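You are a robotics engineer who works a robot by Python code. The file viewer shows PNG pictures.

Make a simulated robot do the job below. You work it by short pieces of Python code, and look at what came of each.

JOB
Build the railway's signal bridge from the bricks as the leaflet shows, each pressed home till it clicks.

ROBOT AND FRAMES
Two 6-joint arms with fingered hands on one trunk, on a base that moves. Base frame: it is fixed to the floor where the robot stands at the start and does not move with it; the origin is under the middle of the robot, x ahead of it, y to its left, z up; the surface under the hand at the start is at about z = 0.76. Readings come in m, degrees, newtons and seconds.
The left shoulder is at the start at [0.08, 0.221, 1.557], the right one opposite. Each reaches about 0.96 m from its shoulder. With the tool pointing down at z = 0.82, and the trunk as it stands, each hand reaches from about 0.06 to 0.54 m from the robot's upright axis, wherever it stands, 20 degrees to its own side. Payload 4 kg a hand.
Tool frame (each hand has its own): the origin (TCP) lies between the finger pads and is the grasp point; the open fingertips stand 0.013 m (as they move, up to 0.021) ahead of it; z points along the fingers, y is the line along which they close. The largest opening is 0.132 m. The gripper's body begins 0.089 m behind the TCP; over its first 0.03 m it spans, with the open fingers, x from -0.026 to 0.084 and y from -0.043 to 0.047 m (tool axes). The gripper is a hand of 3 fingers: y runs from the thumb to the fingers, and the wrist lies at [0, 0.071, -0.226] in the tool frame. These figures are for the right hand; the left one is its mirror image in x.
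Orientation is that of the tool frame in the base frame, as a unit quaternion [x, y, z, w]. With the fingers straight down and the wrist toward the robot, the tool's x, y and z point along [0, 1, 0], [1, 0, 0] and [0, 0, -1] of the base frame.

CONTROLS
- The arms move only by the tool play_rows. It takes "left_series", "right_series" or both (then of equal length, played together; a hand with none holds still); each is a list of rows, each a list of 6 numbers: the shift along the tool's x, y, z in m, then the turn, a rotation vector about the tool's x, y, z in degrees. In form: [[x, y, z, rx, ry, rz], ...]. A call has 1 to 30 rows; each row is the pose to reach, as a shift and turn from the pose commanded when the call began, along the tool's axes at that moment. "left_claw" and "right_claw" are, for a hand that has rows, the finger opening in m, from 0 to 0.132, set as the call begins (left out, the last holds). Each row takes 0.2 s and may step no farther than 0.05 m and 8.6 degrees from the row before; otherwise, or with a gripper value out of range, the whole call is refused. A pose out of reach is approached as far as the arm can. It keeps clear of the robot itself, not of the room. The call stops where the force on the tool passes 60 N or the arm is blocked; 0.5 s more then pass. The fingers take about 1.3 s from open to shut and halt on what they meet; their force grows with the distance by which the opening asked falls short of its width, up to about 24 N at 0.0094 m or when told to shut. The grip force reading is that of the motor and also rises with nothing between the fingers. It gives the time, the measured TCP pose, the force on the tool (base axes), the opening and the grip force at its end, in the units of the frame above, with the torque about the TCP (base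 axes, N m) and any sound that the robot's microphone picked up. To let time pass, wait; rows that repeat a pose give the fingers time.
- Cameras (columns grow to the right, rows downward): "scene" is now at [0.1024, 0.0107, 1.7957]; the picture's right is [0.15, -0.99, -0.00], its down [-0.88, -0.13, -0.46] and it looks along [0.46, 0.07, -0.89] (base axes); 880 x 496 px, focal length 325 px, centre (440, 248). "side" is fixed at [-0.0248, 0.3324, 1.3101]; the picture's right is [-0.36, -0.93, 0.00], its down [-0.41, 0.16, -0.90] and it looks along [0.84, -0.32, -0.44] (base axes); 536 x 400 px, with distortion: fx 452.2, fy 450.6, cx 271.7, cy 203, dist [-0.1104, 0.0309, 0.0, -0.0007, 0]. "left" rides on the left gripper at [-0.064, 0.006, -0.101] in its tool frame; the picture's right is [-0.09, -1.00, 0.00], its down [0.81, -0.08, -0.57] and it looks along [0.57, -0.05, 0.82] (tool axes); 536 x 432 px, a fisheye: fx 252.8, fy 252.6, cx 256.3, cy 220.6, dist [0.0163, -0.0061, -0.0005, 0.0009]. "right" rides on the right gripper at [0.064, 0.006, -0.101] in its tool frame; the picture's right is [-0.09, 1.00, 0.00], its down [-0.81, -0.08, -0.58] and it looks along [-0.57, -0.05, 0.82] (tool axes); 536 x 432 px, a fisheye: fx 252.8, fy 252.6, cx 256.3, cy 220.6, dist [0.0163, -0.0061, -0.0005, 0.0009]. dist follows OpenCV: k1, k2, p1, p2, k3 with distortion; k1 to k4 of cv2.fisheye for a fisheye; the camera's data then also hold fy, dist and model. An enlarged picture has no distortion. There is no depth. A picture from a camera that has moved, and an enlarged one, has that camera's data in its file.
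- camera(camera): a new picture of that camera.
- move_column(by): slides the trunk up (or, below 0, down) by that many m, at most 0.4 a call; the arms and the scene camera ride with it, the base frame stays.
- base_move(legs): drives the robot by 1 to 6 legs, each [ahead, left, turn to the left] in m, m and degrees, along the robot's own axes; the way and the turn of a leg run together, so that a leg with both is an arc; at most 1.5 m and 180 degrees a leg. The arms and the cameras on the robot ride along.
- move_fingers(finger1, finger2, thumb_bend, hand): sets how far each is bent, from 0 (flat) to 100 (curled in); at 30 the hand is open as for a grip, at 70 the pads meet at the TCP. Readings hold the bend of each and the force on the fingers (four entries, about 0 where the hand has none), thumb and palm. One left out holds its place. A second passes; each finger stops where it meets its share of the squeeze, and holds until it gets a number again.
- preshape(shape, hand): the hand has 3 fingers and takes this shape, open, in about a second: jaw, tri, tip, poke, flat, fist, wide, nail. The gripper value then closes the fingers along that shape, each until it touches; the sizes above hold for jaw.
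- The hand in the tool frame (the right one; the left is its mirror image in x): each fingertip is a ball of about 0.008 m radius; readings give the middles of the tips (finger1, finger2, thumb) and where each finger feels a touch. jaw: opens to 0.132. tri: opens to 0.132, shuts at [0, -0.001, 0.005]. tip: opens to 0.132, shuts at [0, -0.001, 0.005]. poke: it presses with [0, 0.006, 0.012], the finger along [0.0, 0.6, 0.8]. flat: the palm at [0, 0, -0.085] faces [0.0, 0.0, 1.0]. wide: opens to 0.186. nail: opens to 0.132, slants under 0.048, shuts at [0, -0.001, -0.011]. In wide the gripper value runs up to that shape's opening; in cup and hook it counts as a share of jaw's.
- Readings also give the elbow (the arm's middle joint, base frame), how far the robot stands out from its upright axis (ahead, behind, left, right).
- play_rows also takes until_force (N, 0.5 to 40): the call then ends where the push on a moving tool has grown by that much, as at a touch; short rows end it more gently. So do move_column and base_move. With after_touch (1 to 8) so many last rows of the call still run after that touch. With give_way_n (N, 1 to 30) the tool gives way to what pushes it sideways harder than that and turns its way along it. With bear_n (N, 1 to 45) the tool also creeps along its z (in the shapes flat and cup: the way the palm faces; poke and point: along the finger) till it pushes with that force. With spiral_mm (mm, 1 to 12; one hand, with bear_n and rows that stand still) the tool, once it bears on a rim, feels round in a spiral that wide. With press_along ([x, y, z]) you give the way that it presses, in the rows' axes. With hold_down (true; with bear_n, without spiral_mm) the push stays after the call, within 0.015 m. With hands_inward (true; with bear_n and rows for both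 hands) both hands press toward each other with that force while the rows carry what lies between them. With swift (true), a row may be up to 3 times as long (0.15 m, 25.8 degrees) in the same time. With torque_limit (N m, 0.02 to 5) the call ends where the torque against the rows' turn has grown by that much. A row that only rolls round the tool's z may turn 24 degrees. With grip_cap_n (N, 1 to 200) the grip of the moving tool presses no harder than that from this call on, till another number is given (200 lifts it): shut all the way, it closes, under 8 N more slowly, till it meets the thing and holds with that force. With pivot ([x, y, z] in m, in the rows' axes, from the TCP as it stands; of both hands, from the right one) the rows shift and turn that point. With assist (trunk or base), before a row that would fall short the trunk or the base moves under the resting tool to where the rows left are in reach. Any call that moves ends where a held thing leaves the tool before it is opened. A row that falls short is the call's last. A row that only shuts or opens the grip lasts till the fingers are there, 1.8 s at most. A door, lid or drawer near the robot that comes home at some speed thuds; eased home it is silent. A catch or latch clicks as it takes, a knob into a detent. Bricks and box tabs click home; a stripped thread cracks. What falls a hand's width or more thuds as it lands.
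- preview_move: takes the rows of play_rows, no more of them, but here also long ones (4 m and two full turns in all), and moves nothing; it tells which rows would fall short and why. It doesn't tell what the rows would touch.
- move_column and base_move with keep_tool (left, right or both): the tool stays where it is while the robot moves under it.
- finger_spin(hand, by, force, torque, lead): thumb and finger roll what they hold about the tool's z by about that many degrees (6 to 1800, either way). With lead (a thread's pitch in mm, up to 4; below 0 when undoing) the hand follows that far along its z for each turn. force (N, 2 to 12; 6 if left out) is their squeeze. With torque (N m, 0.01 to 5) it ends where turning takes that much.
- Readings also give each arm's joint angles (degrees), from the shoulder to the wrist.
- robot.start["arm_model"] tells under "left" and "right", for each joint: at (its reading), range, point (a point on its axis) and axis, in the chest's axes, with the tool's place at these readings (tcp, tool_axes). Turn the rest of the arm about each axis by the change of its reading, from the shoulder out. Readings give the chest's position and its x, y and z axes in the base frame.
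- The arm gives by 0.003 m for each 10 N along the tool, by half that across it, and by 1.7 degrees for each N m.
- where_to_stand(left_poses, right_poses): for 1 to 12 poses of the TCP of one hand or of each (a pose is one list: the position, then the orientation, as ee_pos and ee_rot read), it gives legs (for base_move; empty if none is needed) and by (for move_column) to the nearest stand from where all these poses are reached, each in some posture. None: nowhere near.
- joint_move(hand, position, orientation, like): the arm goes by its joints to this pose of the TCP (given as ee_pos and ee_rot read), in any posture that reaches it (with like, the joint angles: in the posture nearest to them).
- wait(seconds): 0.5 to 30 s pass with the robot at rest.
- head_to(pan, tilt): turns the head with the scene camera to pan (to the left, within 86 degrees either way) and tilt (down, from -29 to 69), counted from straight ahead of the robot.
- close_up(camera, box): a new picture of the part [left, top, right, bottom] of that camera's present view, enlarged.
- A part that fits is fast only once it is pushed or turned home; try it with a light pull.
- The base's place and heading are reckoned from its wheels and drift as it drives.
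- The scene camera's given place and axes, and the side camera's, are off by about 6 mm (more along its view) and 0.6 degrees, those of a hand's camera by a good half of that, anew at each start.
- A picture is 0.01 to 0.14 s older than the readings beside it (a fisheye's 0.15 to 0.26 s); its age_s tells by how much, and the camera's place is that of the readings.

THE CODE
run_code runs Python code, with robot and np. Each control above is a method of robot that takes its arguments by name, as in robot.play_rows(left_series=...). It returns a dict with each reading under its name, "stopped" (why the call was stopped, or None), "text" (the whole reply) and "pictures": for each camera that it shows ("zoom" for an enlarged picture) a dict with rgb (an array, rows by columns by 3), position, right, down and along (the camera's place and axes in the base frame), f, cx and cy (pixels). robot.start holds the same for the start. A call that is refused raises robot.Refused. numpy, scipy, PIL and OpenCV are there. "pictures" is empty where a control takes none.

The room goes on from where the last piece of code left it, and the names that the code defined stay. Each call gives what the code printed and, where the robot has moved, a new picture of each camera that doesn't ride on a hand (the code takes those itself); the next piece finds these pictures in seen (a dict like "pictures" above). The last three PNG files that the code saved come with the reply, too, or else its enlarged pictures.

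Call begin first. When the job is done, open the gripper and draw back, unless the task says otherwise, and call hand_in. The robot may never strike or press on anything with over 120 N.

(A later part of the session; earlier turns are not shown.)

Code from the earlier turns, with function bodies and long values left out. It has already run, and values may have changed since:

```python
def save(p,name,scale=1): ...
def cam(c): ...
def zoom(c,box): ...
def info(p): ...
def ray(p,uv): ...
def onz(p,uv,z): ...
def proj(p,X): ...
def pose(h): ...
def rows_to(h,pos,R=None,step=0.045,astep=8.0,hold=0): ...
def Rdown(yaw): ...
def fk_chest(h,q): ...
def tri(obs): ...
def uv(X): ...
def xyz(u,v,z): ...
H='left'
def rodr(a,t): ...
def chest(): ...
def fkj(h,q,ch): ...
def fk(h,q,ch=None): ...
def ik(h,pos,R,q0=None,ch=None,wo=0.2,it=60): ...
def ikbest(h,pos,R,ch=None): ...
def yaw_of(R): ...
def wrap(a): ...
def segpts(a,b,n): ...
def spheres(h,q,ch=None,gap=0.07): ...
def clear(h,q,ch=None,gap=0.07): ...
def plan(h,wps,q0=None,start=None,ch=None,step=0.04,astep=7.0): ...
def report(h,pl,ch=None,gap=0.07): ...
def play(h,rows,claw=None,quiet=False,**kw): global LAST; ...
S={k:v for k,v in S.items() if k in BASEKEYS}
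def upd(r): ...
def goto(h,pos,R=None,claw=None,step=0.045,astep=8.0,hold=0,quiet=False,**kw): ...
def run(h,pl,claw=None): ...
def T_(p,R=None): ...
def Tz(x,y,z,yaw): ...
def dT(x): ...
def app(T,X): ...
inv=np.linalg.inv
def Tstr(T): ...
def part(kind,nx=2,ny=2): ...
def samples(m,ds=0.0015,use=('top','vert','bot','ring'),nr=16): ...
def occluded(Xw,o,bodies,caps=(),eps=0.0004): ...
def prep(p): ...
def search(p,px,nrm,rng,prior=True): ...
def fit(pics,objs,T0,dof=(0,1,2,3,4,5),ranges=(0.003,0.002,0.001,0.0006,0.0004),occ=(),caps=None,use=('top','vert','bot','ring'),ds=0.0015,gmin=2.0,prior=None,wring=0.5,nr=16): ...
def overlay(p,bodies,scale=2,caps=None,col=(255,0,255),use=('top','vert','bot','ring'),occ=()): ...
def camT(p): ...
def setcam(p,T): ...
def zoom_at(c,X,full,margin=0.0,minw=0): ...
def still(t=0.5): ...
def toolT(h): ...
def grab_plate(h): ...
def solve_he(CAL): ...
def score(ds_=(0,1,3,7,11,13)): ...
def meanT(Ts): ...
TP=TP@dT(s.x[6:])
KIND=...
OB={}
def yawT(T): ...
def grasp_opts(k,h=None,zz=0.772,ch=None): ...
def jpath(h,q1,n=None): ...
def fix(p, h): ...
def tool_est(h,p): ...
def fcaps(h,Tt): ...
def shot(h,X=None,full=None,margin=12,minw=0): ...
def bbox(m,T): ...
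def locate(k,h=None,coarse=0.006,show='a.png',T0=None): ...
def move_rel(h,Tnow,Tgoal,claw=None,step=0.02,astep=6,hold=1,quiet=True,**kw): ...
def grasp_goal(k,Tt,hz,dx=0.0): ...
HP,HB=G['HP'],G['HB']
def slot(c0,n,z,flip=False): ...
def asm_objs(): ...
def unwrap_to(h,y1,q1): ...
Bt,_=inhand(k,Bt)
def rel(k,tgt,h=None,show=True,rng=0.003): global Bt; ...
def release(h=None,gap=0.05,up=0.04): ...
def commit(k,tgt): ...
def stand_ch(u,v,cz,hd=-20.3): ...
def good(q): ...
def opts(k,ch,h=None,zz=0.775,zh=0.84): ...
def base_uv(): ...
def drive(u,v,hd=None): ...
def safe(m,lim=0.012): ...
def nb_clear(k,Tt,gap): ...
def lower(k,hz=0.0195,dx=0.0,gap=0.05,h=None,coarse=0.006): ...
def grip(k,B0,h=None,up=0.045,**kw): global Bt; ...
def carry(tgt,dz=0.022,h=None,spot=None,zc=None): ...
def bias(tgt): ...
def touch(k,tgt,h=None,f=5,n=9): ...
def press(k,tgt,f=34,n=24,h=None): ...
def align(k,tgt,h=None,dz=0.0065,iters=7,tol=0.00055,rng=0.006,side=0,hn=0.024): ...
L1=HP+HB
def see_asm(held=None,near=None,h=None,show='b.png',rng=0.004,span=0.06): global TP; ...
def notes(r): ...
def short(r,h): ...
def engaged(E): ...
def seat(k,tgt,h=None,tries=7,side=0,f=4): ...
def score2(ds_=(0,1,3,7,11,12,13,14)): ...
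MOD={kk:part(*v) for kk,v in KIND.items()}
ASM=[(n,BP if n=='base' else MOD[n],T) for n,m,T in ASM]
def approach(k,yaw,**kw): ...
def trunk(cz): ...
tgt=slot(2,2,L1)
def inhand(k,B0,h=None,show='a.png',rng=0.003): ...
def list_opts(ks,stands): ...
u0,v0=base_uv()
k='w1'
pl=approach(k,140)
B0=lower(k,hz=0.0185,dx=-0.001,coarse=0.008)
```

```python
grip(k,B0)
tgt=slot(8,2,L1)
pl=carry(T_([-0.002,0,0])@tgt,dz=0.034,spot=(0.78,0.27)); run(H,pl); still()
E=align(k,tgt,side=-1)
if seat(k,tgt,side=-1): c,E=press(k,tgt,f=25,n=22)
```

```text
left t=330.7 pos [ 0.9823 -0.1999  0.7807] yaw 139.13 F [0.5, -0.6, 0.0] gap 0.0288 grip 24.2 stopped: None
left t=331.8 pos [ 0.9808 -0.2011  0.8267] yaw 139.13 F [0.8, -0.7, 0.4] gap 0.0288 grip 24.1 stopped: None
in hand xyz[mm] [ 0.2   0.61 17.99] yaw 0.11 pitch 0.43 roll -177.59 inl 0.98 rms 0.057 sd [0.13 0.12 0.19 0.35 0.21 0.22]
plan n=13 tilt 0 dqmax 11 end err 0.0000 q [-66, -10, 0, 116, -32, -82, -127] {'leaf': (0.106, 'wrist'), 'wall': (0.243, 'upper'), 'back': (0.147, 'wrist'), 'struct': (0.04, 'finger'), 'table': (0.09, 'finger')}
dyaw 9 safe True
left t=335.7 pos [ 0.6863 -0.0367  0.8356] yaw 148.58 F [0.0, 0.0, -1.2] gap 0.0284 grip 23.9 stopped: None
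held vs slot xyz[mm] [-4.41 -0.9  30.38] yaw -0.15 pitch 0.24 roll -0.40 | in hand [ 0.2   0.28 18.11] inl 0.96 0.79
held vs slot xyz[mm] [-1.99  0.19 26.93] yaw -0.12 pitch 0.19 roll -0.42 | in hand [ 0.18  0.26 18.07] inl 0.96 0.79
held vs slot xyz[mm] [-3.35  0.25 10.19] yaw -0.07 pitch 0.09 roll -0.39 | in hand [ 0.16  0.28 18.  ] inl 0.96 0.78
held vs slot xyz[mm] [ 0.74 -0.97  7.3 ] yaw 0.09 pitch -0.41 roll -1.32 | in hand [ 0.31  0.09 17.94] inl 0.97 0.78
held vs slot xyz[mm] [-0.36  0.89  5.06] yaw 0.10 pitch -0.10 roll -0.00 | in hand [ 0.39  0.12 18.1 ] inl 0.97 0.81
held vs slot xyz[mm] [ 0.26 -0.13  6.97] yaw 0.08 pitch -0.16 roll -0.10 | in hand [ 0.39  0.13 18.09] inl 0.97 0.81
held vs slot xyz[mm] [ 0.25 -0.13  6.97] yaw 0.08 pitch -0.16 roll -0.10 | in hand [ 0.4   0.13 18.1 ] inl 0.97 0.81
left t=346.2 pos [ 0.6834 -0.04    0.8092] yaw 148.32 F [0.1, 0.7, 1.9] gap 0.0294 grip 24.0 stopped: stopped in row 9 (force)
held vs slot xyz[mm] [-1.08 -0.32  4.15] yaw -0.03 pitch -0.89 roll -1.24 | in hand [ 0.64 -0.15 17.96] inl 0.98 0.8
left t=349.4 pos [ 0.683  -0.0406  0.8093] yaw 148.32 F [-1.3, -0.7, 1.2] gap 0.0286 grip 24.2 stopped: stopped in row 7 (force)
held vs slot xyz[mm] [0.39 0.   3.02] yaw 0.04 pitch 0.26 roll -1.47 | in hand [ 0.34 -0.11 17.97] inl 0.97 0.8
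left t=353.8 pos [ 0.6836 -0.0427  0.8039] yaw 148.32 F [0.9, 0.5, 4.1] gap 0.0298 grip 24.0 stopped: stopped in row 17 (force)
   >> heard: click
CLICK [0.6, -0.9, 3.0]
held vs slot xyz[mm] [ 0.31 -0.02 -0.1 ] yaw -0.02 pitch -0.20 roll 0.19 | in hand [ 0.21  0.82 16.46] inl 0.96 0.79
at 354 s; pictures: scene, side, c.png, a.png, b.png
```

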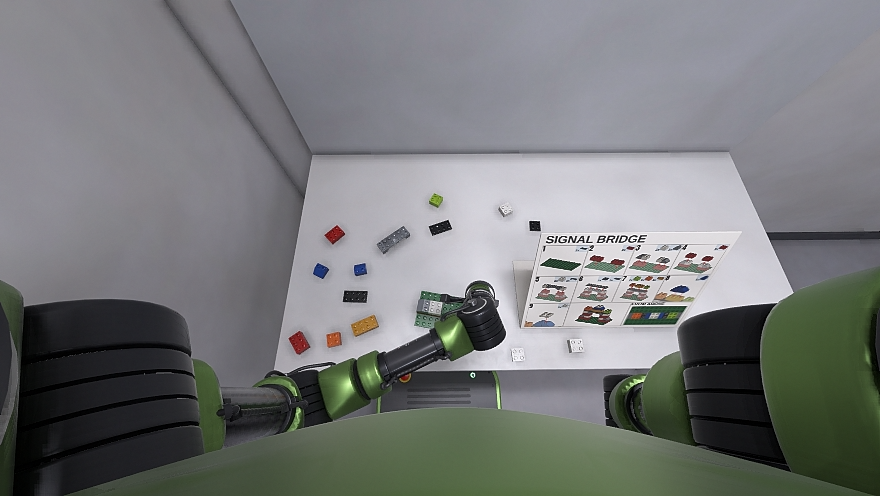

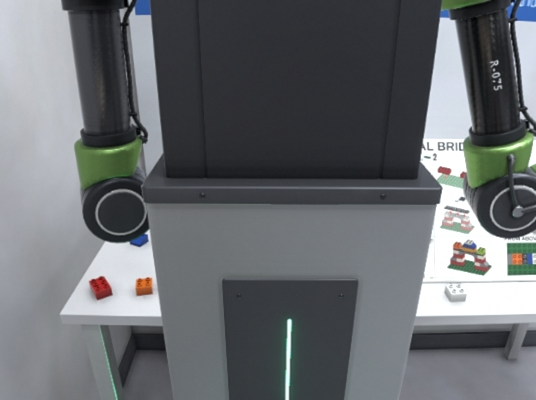

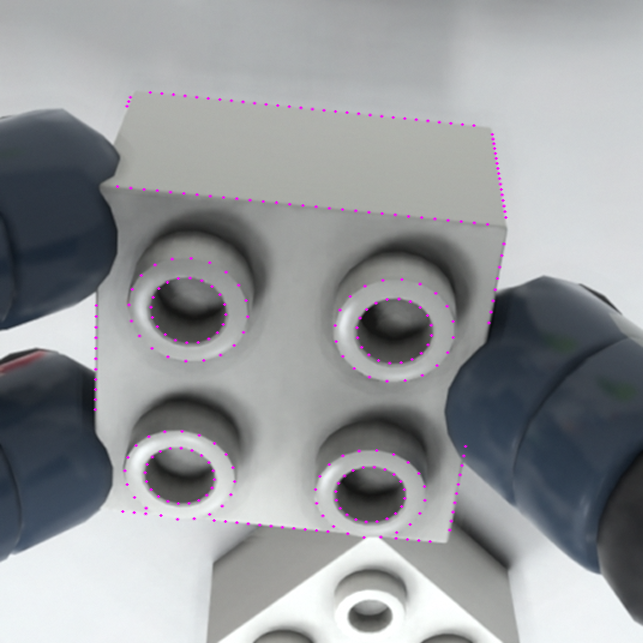

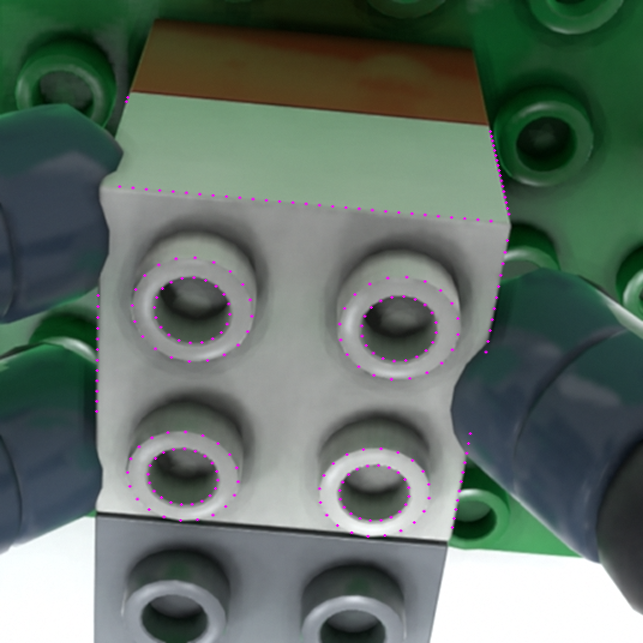

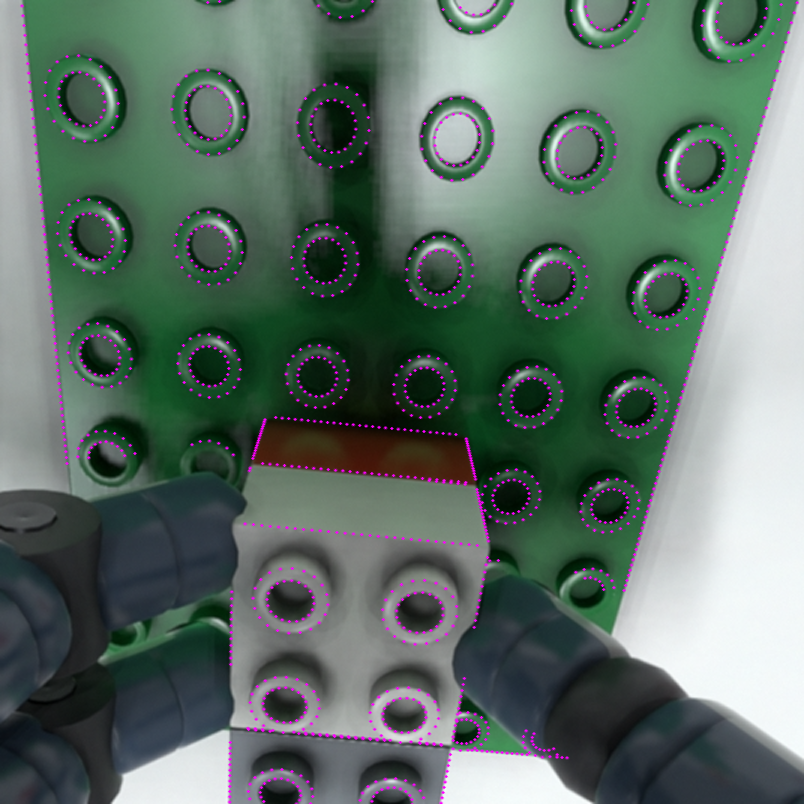

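```python
BIAS=np.array([0.00025,0,0])
release(up=0.05); commit(k,tgt)
trunk(1.47)
k='r3a'; pl=approach(k,-155); run(H,pl,claw=0.05); still()
B0=lower(k,hz=0.0190,coarse=0.008)
grip(k,B0)
L2=HP+2*HB
tgt=slot(1,3,L2)
pl=carry(tgt); run(H,pl); still()
E=align(k,tgt)
if seat(k,tgt): c,E=press(k,tgt,f=31,n=26)
```

```text
chest [0.456, 0.1344, 1.468] hand [ 0.6848 -0.0412  0.8518] right [ 0.2769 -0.5727  1.0614] None
plan n=14 tilt 0 dqmax 7 end err 0.0000 q [6, 3, 0, 85, -29, -59, -132] {'leaf': (0.103, 'wrist'), 'wall': (0.174, 'cam'), 'back': (0.238, 'wrist'), 'struct': (0.035, 'finger'), 'table': (0.047, 'finger')}
dyaw 57 safe True
left t=363.4 pos [1.055  0.2478 0.8246] yaw -154.68 F [0.1, -0.4, 0.3] gap 0.05 grip 0.0 stopped: None
locate r3a xyz[mm] [1048.76  237.14  760.18] yaw -66.01 pitch 0.00 roll 0.00 inl 0.96 rms 0.068 | in tool xyz[mm] [ 7.4  11.03 62.69] yaw 1.32 pitch 0.02 roll -179.99
neighbour (0.0439, 'bsb')
locate r3a xyz[mm] [1048.18  236.06  761.43] yaw -65.91 pitch 0.00 roll 0.00 inl 0.98 rms 0.065 | in tool xyz[mm] [-1.47 -0.66 35.28] yaw 0.23 pitch 0.07 roll -179.94
locate r3a xyz[mm] [1048.88  237.07  762.17] yaw -65.97 pitch 0.00 roll 0.00 inl 0.99 rms 0.061 | in tool xyz[mm] [ 0.11  0.07 19.  ] yaw -0.28 pitch 0.01 roll -179.94
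left t=368.7 pos [1.0486 0.2362 0.7803] yaw -156.17 F [-0.6, -0.2, 0.9] gap 0.0288 grip 23.9 stopped: None
left t=369.8 pos [1.0455 0.2357 0.8251] yaw -156.17 F [0.4, 0.5, -0.5] gap 0.0288 grip 24.1 stopped: None
in hand xyz[mm] [ 0.39  1.26 18.16] yaw -0.58 pitch 0.26 roll -177.47 inl 0.99 rms 0.068 sd [0.09 0.1  0.12 0.28 0.15 0.12]
plan n=11 tilt 0 dqmax 8 end err 0.0000 q [-51, -21, 0, 115, -27, -64, -135] {'leaf': (0.187, 'wrist'), 'wall': (0.185, 'cam'), 'back': (0.243, 'wrist'), 'struct': (0.04, 'finger'), 'table': (0.07, 'finger')}
dyaw -56 safe True
left t=373.5 pos [0.7392 0.046  0.8464] yaw 147.55 F [-0.5, -0.6, 0.9] gap 0.0288 grip 24.2 stopped: None
held vs slot xyz[mm] [ 0.27  1.12 22.33] yaw -0.13 pitch 0.22 roll -0.37 | in hand [ 0.39  1.21 17.96] inl 0.98 0.75
held vs slot xyz[mm] [-1.35  1.4   9.25] yaw -0.10 pitch 0.12 roll -1.06 | in hand [ 0.37  1.01 17.95] inl 0.98 0.75
held vs slot xyz[mm] [ 1.2  -0.19  6.  ] yaw -0.06 pitch -0.04 roll 0.10 | in hand [ 0.34  0.96 17.91] inl 0.98 0.74
held vs slot xyz[mm] [ 0.25 -1.08  6.8 ] yaw -0.07 pitch -0.03 roll 0.02 | in hand [ 0.36  0.99 17.93] inl 0.98 0.71
held vs slot xyz[mm] [ 1.06 -0.59  6.46] yaw -0.05 pitch -0.16 roll -0.06 | in hand [ 0.38  0.96 17.91] inl 0.98 0.73
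held vs slot xyz[mm] [0.88 1.11 7.3 ] yaw 0.02 pitch -0.84 roll -1.68 | in hand [ 0.56  0.81 17.87] inl 0.98 0.73
held vs slot xyz[mm] [0.65 0.65 7.06] yaw 0.03 pitch 0.12 roll 0.35 | in hand [ 0.56  0.77 17.86] inl 0.97 0.73
held vs slot xyz[mm] [-1.3  -0.1   6.54] yaw 0.06 pitch 0.16 roll 0.38 | in hand [ 0.56  0.77 17.86] inl 0.98 0.75
held vs slot xyz[mm] [-1.31 -0.07  6.52] yaw 0.07 pitch 0.16 roll 0.39 | in hand [ 0.56  0.76 17.85] inl 0.98 0.72
left t=385.0 pos [0.7379 0.0469 0.8272] yaw 147.74 F [1.5, -0.1, 1.3] gap 0.0287 grip 23.5 stopped: stopped in row 9 (force)
held vs slot xyz[mm] [ 0.15 -0.13  3.3 ] yaw -0.06 pitch -0.12 roll -0.11 | in hand [ 0.62  0.78 17.68] inl 0.98 0.73
left t=391.2 pos [0.7366 0.0458 0.8058] yaw 147.64 F [2.2, -2.5, 9.7] gap 0.029 grip 24.1 stopped: None
   >> heard: click
CLICK [1.7, -1.9, 9.8]
held vs slot xyz[mm] [ -0.91   1.48 -18.74] yaw 0.48 pitch 2.13 roll 1.24 | in hand [-1.23  0.62 17.95] inl 0.5 0.61
at 392 s; pictures: scene, side, c.png, a.png, b.png
```

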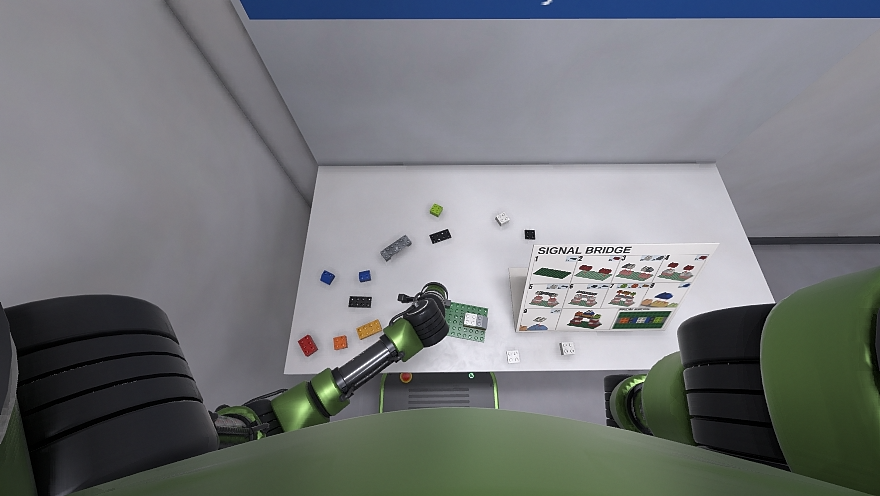

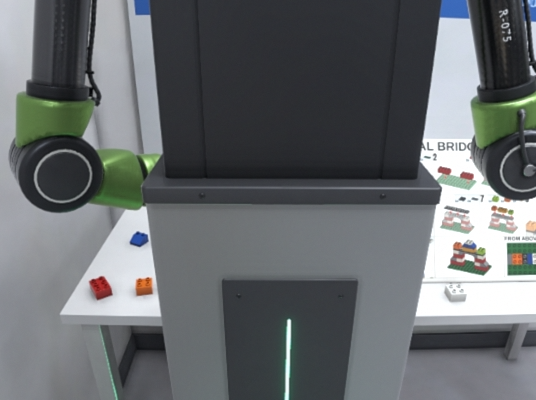

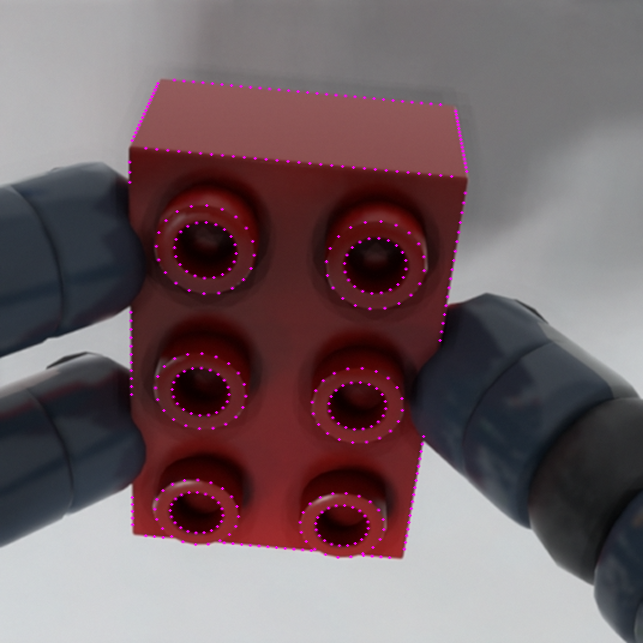

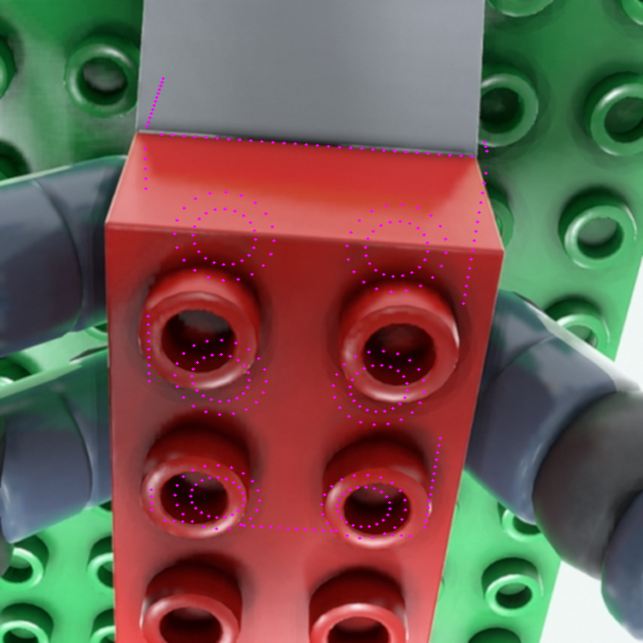

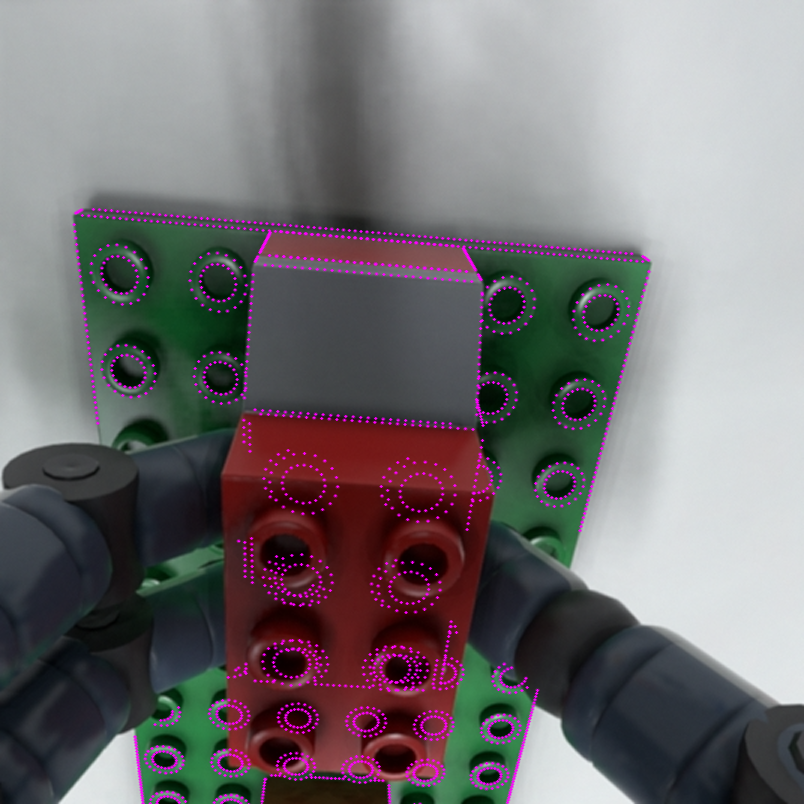

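```python
release(up=0.07); commit(k,tgt)
Tt,inf=see_asm(None,tgt[:3,3],show='a.png')
def check(kk,h=None,show='b.png'):
    h=h or H; i=[a[0] for a in ASM].index(kk); _,m,Tl=ASM[i]; full=shot(h); z=shot(h,bbox(m,TP@Tl),full,14)
    T,inf=fit(z,m,TP@Tl,ranges=(0.0015,0.001,0.0006,0.0004,0.0004),ds=0.001,nr=24,occ=[(mm,TP@T2) for n,mm,T2 in ASM if n!=kk and n!='base'])
    print('check',kk,Tstr(inv(TP@Tl)@T),inf['inl'])
    if show: save(overlay(z,[(m,T)],1.2),show)
check(k)
def press(k,tgt,studs,h=None,fmax=None):
    """press in short pushes and stop at the click"""
    h=h or H; fmax=fmax or min(40,5*studs+8); z0=Bt[2,3]; c=False
    n0=int(round(3+0.38*2.6*studs))
    r=play(h,[[0,0,0.001*i,0,0,0] for i in range(1,n0+1)],until_force=fmax); c='click' in r['text']
    for i in range(8):
        if c or r['stopped']: break
        r=still(); c='click' in r['text']
        if c: break
        Tt,E,q=rel(k,tgt,h,show=False); F=r[h+'_ft_force'][2]; print('   F',F)
        if F>fmax or z0-Bt[2,3]>0.005 or q<0.55: break
        r=play(h,[[0,0,0.001*j,0,0,0] for j in(1,2,2)],until_force=12); c='click' in r['text']
    r=still(); c|='click' in r['text']
    print('CLICK' if c else 'no click',r[h+'_ft_force']); return c,rel(k,tgt,h)[1]
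```

```text
asm xyz[mm] [706.32  -0.93 762.16] yaw -121.71 pitch 0.06 roll -0.08 inl 0.74 rms 0.13 n 3201
check r3a xyz[mm] [ 0.09 -0.2   0.04] yaw -0.20 pitch -0.13 roll -0.01 0.96
at 396 s; pictures: scene, side, a.png, b.png
```

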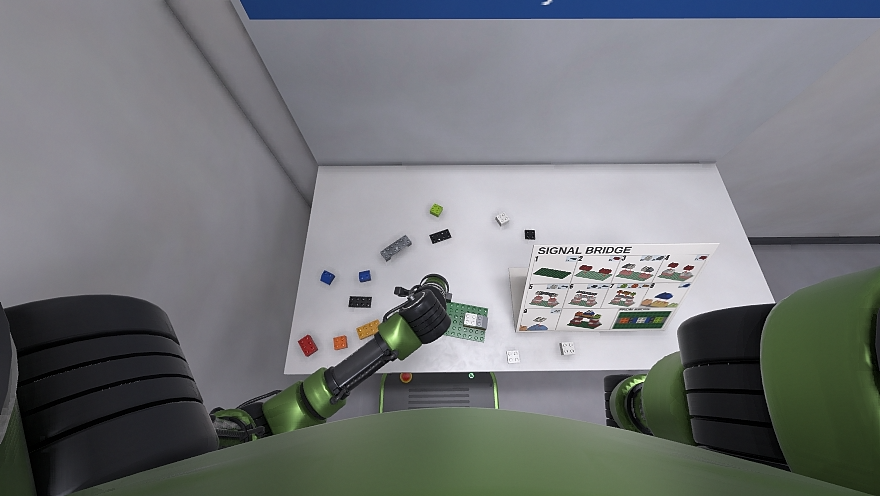

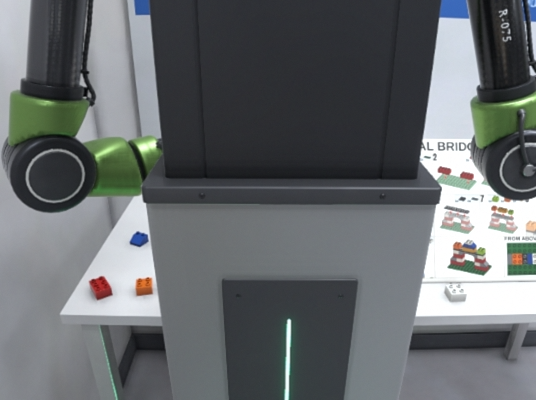

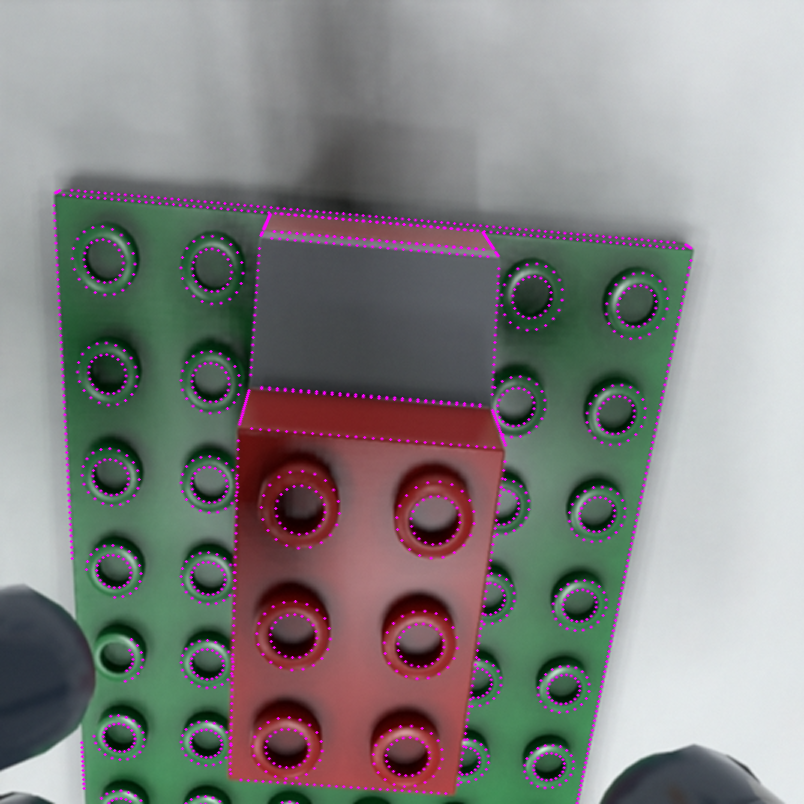

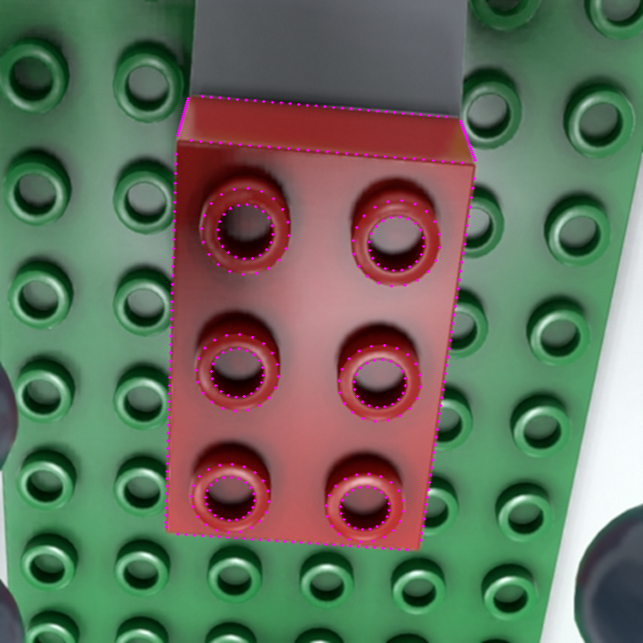

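```python
trunk(1.555)
k='r3b'; pl=approach(k,-74); run(H,pl,claw=0.05); still()
B0=lower(k,hz=0.0190,coarse=0.008)
grip(k,B0)
tgt=slot(8,3,L2)
pl=carry(tgt); run(H,pl); still()
E=align(k,tgt,tol=0.001,iters=4)
if seat(k,tgt): c,E=press(k,tgt,6)
```

```text
chest [0.4561, 0.1346, 1.5554] hand [0.7343 0.0459 0.8715] right [ 0.2744 -0.5718  1.1485] None
plan n=23 tilt 0 dqmax 7 end err 0.0000 q [26, -23, 0, 94, -40, -82, -70] {'leaf': (0.188, 'wrist'), 'wall': (0.14, 'wrist'), 'back': (0.466, 'finger'), 'struct': (0.03, 'finger'), 'table': (0.047, 'finger')}
dyaw 138 safe True
left t=402.9 pos [0.7766 0.3701 0.8718] yaw -86.91 F [0.2, -0.6, 0.2] gap 0.0505 grip 0.0 stopped: None
   >> left hand out of reach, approached as far as the arm can: row 20 (row 20: the arm would meet the robot's body; short by 0.015 m and 6.0 degrees)
Traceback (most recent call last):
  File "code65", line 3, in <module>
    k='r3b'; pl=approach(k,-74); run(H,pl,claw=0.05); still()
                                 ~~~^^^^^^^^^^^^^^^^
  File "code17", line 95, in run
    raise RuntimeError('path not followed '+str(pose(h)[0])+str(pp))
RuntimeError: path not followed [0.7766 0.3701 0.8718][0.7792 0.4022 0.822 ]
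at 403 s; pictures: scene, side
```

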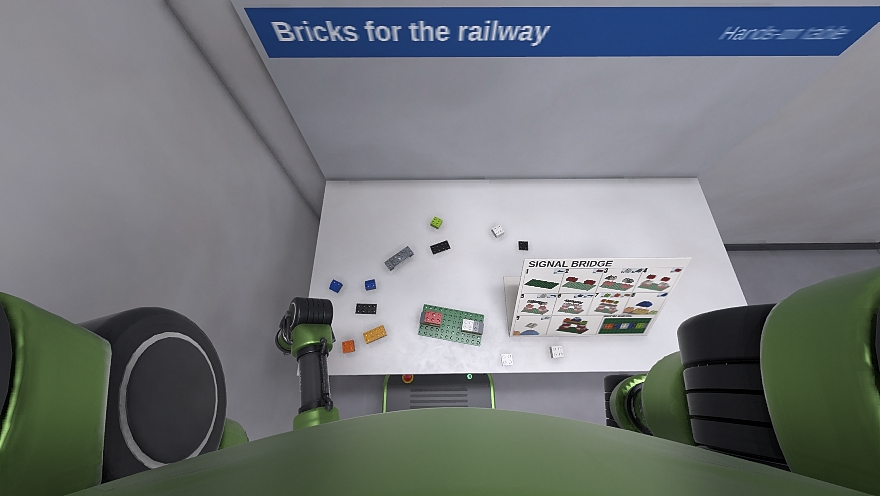

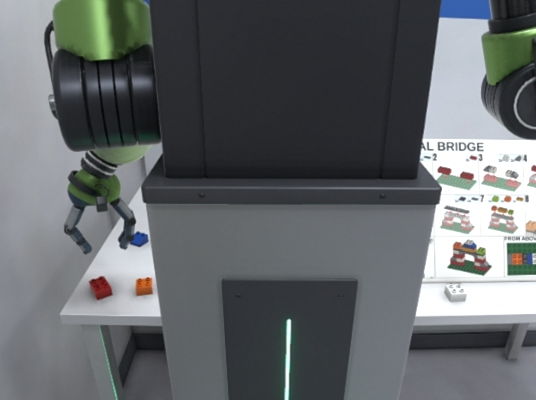

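```python
def drive(u,v,hd=None,keep=False):
    b=S['robot x, y, heading']; d=xyz(u,v,0)[:2]-np.array(b[:2]); t=np.radians(b[2])
    legs=[[float(d[0]*np.cos(t)+d[1]*np.sin(t)),float(-d[0]*np.sin(t)+d[1]*np.cos(t)),0]]
    if hd is not None: legs.append([0,0,float(hd-b[2])])
    kw=dict(keep_tool='left') if keep else {}
    r=upd(robot.base_move(legs=legs,**kw)); notes(r); still(); print('base',base_uv(),S['robot x, y, heading'][2],r['stopped'],'hand',uv(pose(H)[0]))
drive(0.29,0.29,keep=True); trunk(1.51)
pl=approach(k,-74); run(H,pl,claw=0.05); still()
B0=lower(k,hz=0.0190,coarse=0.008)
grip(k,B0)
tgt=slot(8,3,L2)
pl=carry(tgt); run(H,pl); still()
E=align(k,tgt,tol=0.001,iters=4)
if seat(k,tgt): c,E=press(k,tgt,6)
```

```text
base [0.2938 0.2939] -20.3 None hand [0.5923 0.6236 0.8708]
chest [0.3788, 0.1677, 1.5096] hand [0.7765 0.3703 0.8708] right [ 0.199  -0.5389  1.1042] None
plan n=5 tilt 0 dqmax 5 end err 0.0000 q [17, -15, 0, 96, -38, -95, -70] {'leaf': (0.454, 'fore'), 'wall': (0.14, 'wrist'), 'back': (0.504, 'fore'), 'struct': (0.239, 'finger'), 'table': (0.047, 'finger')}
dyaw 13 safe True
left t=409.3 pos [0.7786 0.4017 0.824 ] yaw -74.01 F [-0.5, 0.8, 0.1] gap 0.0505 grip 0.1 stopped: None
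locate r3b xyz[mm] [780.   394.76 759.74] yaw 14.91 pitch 0.00 roll 0.00 inl 0.97 rms 0.065 | in tool xyz[mm] [-0.42  8.46 63.66] yaw 0.91 pitch -0.10 roll 179.72
neighbour (0.0031, 'orange')
locate r3b xyz[mm] [780.02 395.05 760.16] yaw 14.95 pitch 0.00 roll 0.00 inl 0.62 rms 0.12 | in tool xyz[mm] [ 1.16 -0.49 37.77] yaw 0.38 pitch 0.23 roll -179.95
locate r3b xyz[mm] [778.44 394.95 761.88] yaw 14.89 pitch 0.00 roll 0.00 inl 0.97 rms 0.066 | in tool xyz[mm] [-0.72 -1.22 18.27] yaw -0.08 pitch 0.11 roll -179.92
left t=414.7 pos [0.7808 0.3926 0.7792] yaw -75.18 F [-0.4, -0.6, 0.1] gap 0.0288 grip 24.0 stopped: None
left t=416.0 pos [0.7828 0.3934 0.8219] yaw -75.07 F [-0.2, 0.0, -0.6] gap 0.0287 grip 23.6 stopped: None
in hand xyz[mm] [-0.7   0.68 17.52] yaw -0.20 pitch 0.20 roll -176.86 inl 0.98 rms 0.063 sd [0.09 0.09 0.12 0.27 0.15 0.12]
plan n=22 tilt 0 dqmax 6 end err 0.0000 q [-55, -1, 0, 94, -29, -64, -130] {'leaf': (0.101, 'finger'), 'wall': (0.147, 'wrist'), 'back': (0.484, 'finger'), 'struct': (0.04, 'finger'), 'table': (0.078, 'finger')}
dyaw -137 safe True
left t=421.8 pos [ 0.6769 -0.0491  0.8447] yaw 147.81 F [-0.1, 0.4, 0.5] gap 0.0287 grip 23.9 stopped: None
held vs slot xyz[mm] [ 1.3  -0.78 21.1 ] yaw -0.52 pitch 0.41 roll -1.36 | in hand [-0.66  0.36 17.56] inl 0.98 0.78
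held vs slot xyz[mm] [ 0.29 -1.06 10.25] yaw -0.01 pitch 0.08 roll -0.52 | in hand [-0.74  0.29 17.35] inl 0.97 0.78
held vs slot xyz[mm] [-0.08  0.34  6.43] yaw -0.02 pitch 0.17 roll -0.51 | in hand [-0.74  0.28 17.36] inl 0.98 0.78
held vs slot xyz[mm] [-0.08  0.35  6.41] yaw -0.03 pitch 0.17 roll -0.50 | in hand [-0.74  0.28 17.36] inl 0.98 0.79
left t=427.2 pos [ 0.6772 -0.0491  0.8265] yaw 148.31 F [-0.4, -0.1, 1.2] gap 0.0291 grip 24.2 stopped: stopped in row 9 (force)
held vs slot xyz[mm] [ 0.4  -0.01  3.03] yaw -0.07 pitch -0.10 roll -0.44 | in hand [-0.7   0.17 17.15] inl 0.99 0.77
left t=429.8 pos [ 0.6775 -0.0504  0.8246] yaw 148.31 F [0.1, 3.1, 14.7] gap 0.0298 grip 24.2 stopped: None
held vs slot xyz[mm] [ 0.44 -0.05  1.68] yaw -0.12 pitch 2.75 roll -1.05 | in hand [-1.5   0.43 16.23] inl 0.96 0.78
   F 14.4
left t=431.3 pos [ 0.677  -0.0499  0.822 ] yaw 148.31 F [3.1, 2.5, 16.5] gap 0.03 grip 23.5 stopped: None
held vs slot xyz[mm] [ 0.05 -0.03  0.55] yaw -0.07 pitch 1.50 roll 0.19 | in hand [-1.62  0.7  15.66] inl 0.94 0.79
   F 16.6
left t=432.6 pos [ 0.6781 -0.05    0.8224] yaw 148.15 F [2.0, 2.8, 18.8] gap 0.0298 grip 23.4 stopped: None
   >> heard: click
CLICK [2.0, 2.7, 18.0]
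held vs slot xyz[mm] [ 0.39  0.06 -0.18] yaw -0.07 pitch 0.04 roll 0.32 | in hand [-1.05  0.7  15.8 ] inl 0.97 0.78
at 433 s; pictures: scene, side, c.png, a.png, b.png
```

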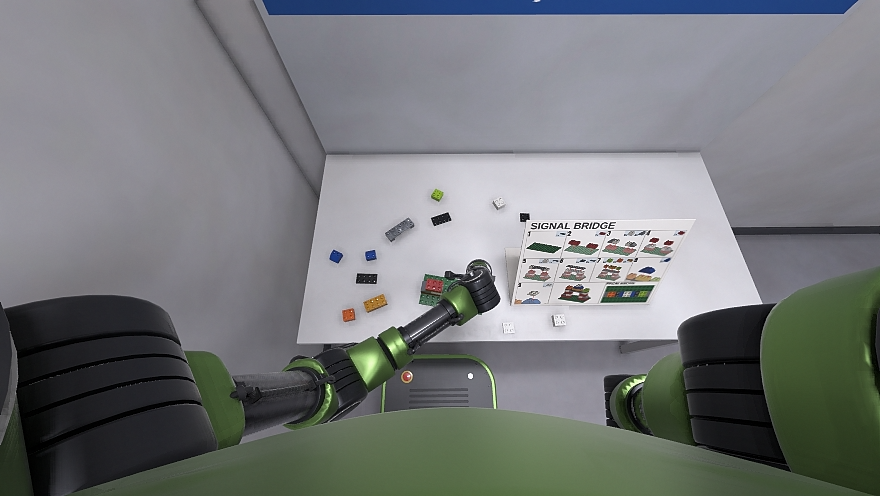

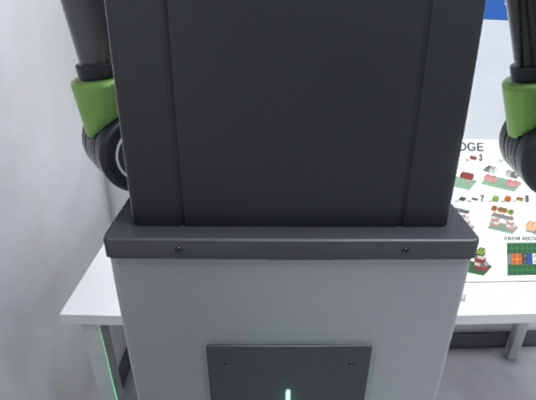

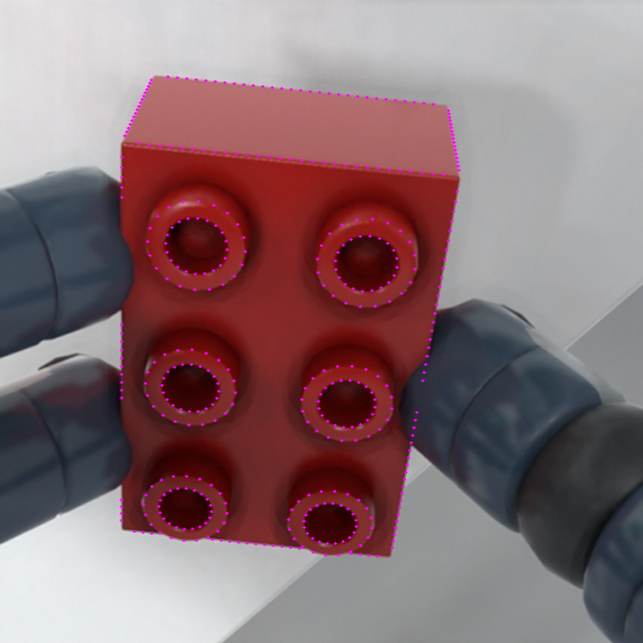

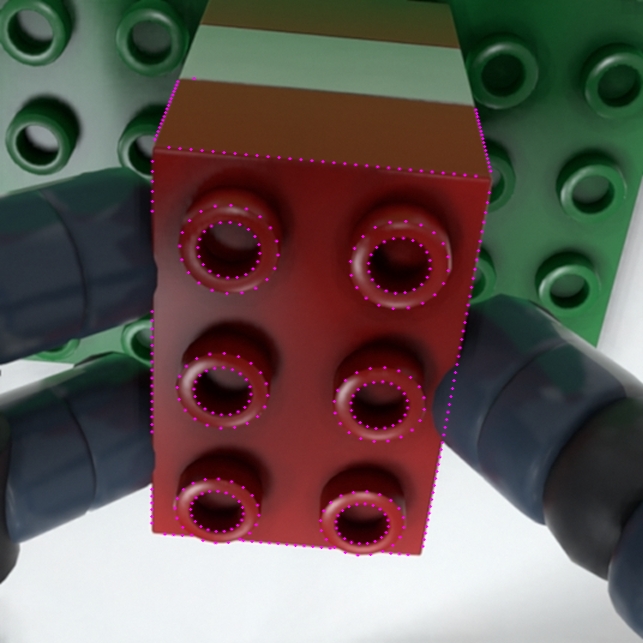

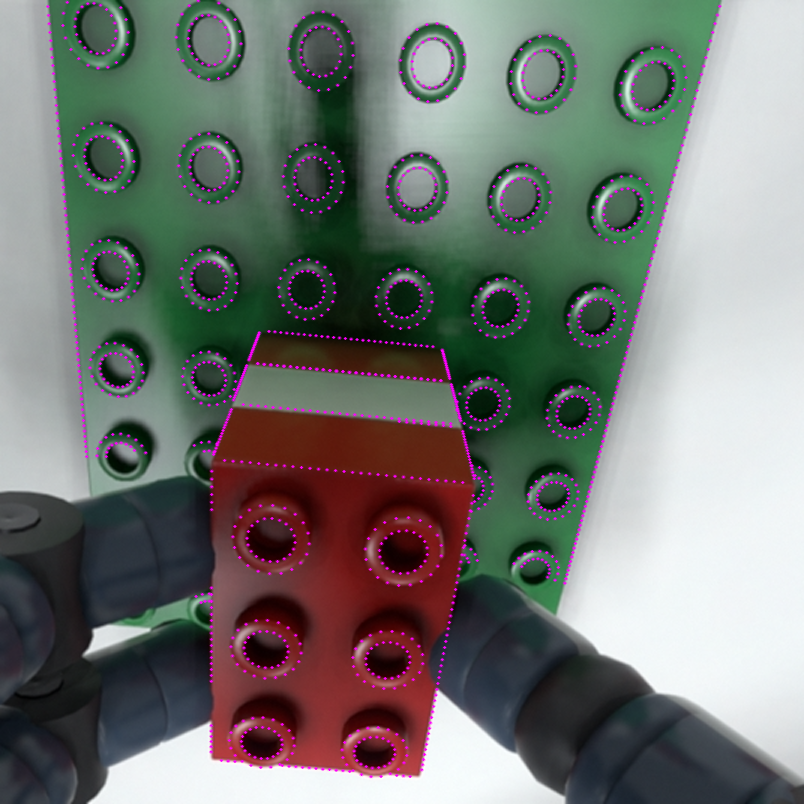

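```python
def release(h=None,gap=0.05,up=0.04):
    h=h or H
    for i in range(2):
        F=np.array(S[h+'_ft_force'])
        if F[2]>5:
            d=pose(h)[1].inv().apply(np.array([F[0]*0.00015,F[1]*0.00015,(F[2]-2.5)*0.00031])); play(h,[np.r_[d/2,0,0,0],np.r_[d,0,0,0]],quiet=True); still()
    play(h,[[0]*6]*3,claw=gap,quiet=True)
    play(h,[[0,0,-0.005,0,0,0],[0,0,-0.015,0,0,0],[0,0,-0.03,0,0,0],[0,0,-up,0,0,0]],quiet=True); still()
release(up=0.05); commit(k,tgt)
goto(H,xyz(0.76,0.33,0.89),Rdown(165),quiet=True)
drive(0.37,0.29,keep=True); trunk(1.46)
k='arch'; pl=approach(k,-162); run(H,pl,claw=0.05); still()
T,z,inf=locate(k,coarse=0.008)
goto(H,pose(H)[0]+pose(H)[1].apply([0,0.085,-0.0]),claw=0.125,quiet=True); still()
T,z,inf=locate(k,coarse=0.003,show='b.png')
```

```text
base [0.3755 0.2912] -20.4 None hand [0.7643 0.3296 0.8907]
chest [0.4517, 0.1346, 1.4625] hand [0.8312 0.034  0.8908] right [ 0.2746 -0.5721  1.0557] None
plan n=8 tilt 0 dqmax 5 end err 0.0000 q [-19, 3, 0, 86, -35, -69, -116] {'leaf': (0.195, 'wrist'), 'wall': (0.246, 'upper'), 'back': (0.254, 'wrist'), 'struct': (0.058, 'finger'), 'table': (0.047, 'finger')}
dyaw 33 safe True
left t=447.8 pos [0.9781 0.0849 0.8223] yaw -162.18 F [-0.1, -0.2, 0.2] gap 0.0498 grip 0.1 stopped: None
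locate arch xyz[mm] [970.28  80.85 761.08] yaw -73.08 pitch 0.00 roll 0.00 inl 0.95 rms 0.079 | in tool xyz[mm] [ 1.14  8.36 60.19] yaw 0.87 pitch 0.11 roll -179.85
locate arch xyz[mm] [970.61  81.44 761.9 ] yaw -73.06 pitch 0.00 roll 0.00 inl 0.88 rms 0.076 | in tool xyz[mm] [  5.6  -76.69  60.6 ] yaw 0.93 pitch 0.12 roll -179.83
at 450 s; pictures: scene, side, a.png, b.png
```

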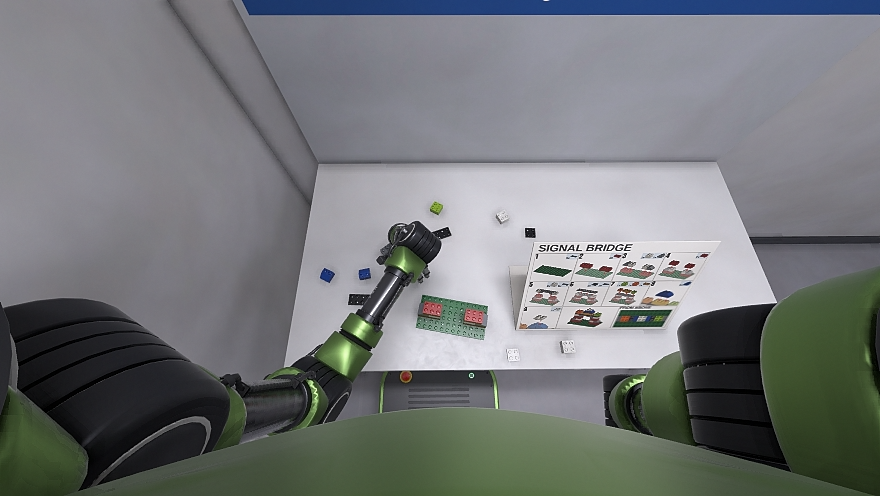

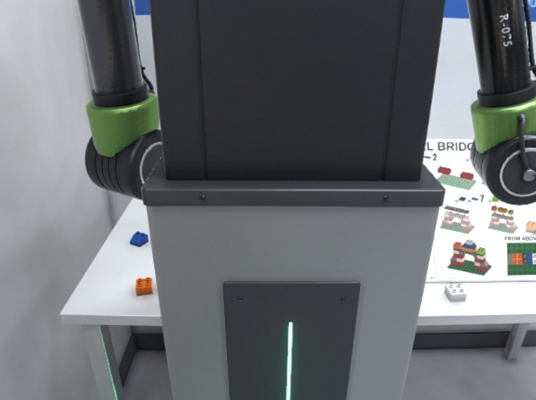

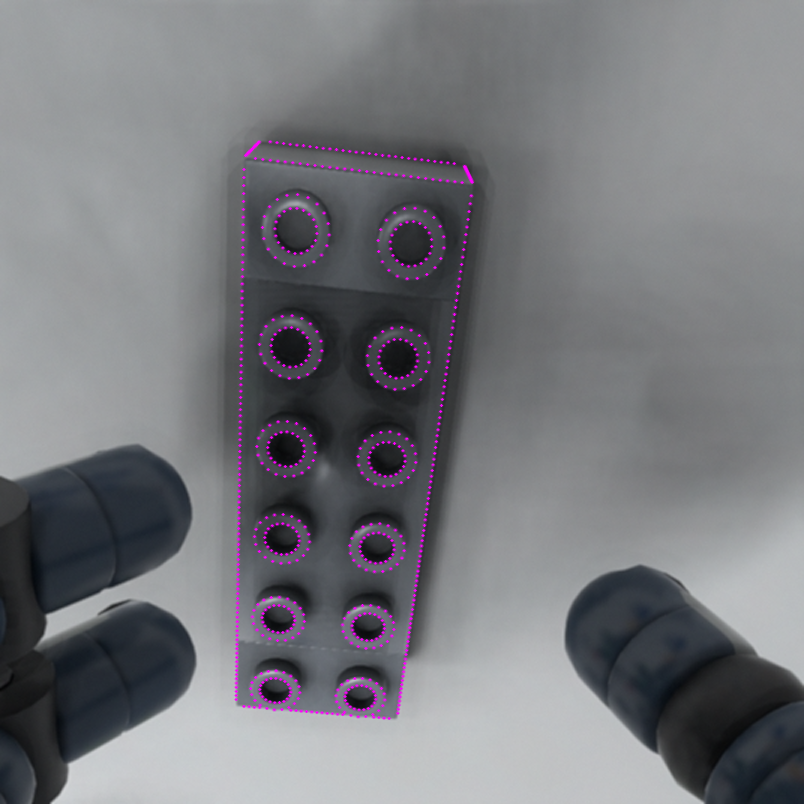

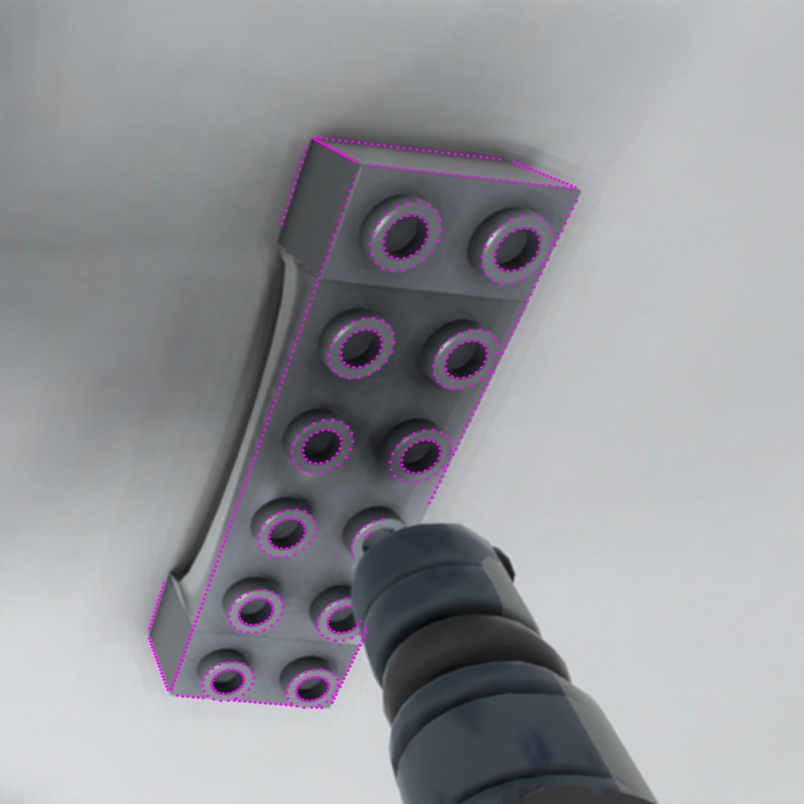

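```python
goto(H,pose(H)[0]+pose(H)[1].apply([0,-0.077,0.0]),claw=0.05,quiet=True); still()
B0=lower(k,hz=0.0203,coarse=0.003)
grip(k,B0); print(LAST['left_touch'],LAST['left_finger forces'])
```

```text
locate arch xyz[mm] [970.    81.5  761.24] yaw -73.11 pitch 0.00 roll 0.00 inl 0.94 rms 0.072 | in tool xyz[mm] [ 3.82 -1.65 61.24] yaw 0.86 pitch 0.15 roll -179.80
neighbour (0.0796, 'k4b')
locate arch xyz[mm] [971.2   81.16 762.04] yaw -73.45 pitch 0.00 roll 0.00 inl 0.92 rms 0.07 | in tool xyz[mm] [-1.04 -0.6  36.89] yaw 0.15 pitch -0.02 roll 179.85
locate arch xyz[mm] [971.02  83.04 761.61] yaw -73.05 pitch 0.00 roll 0.00 inl 0.92 rms 0.072 | in tool xyz[mm] [ 0.58 -0.29 20.21] yaw -0.14 pitch 0.09 roll 179.78
left t=456.3 pos [0.9698 0.0812 0.7825] yaw -163.33 F [-0.1, 0.4, -0.4] gap 0.0297 grip 24.0 stopped: None
left t=457.4 pos [0.9704 0.0818 0.8268] yaw -163.17 F [0.7, -0.4, -0.4] gap 0.0297 grip 23.9 stopped: None
in hand xyz[mm] [ 0.7   0.52 18.74] yaw 0.22 pitch 0.05 roll -176.94 inl 0.96 rms 0.063 sd [0.05 0.07 0.07 0.21 0.08 0.04]
[[-0.0125, 0.0168, 0.0048], [0.011, 0.0167, 0.0055], [0.0001, -0.0152, 0.0033]] [11.1, 11.2, 0.0, 0.1, 22.4, 0.0]
at 458 s; pictures: scene, side, a.png, b.png, c.png
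```

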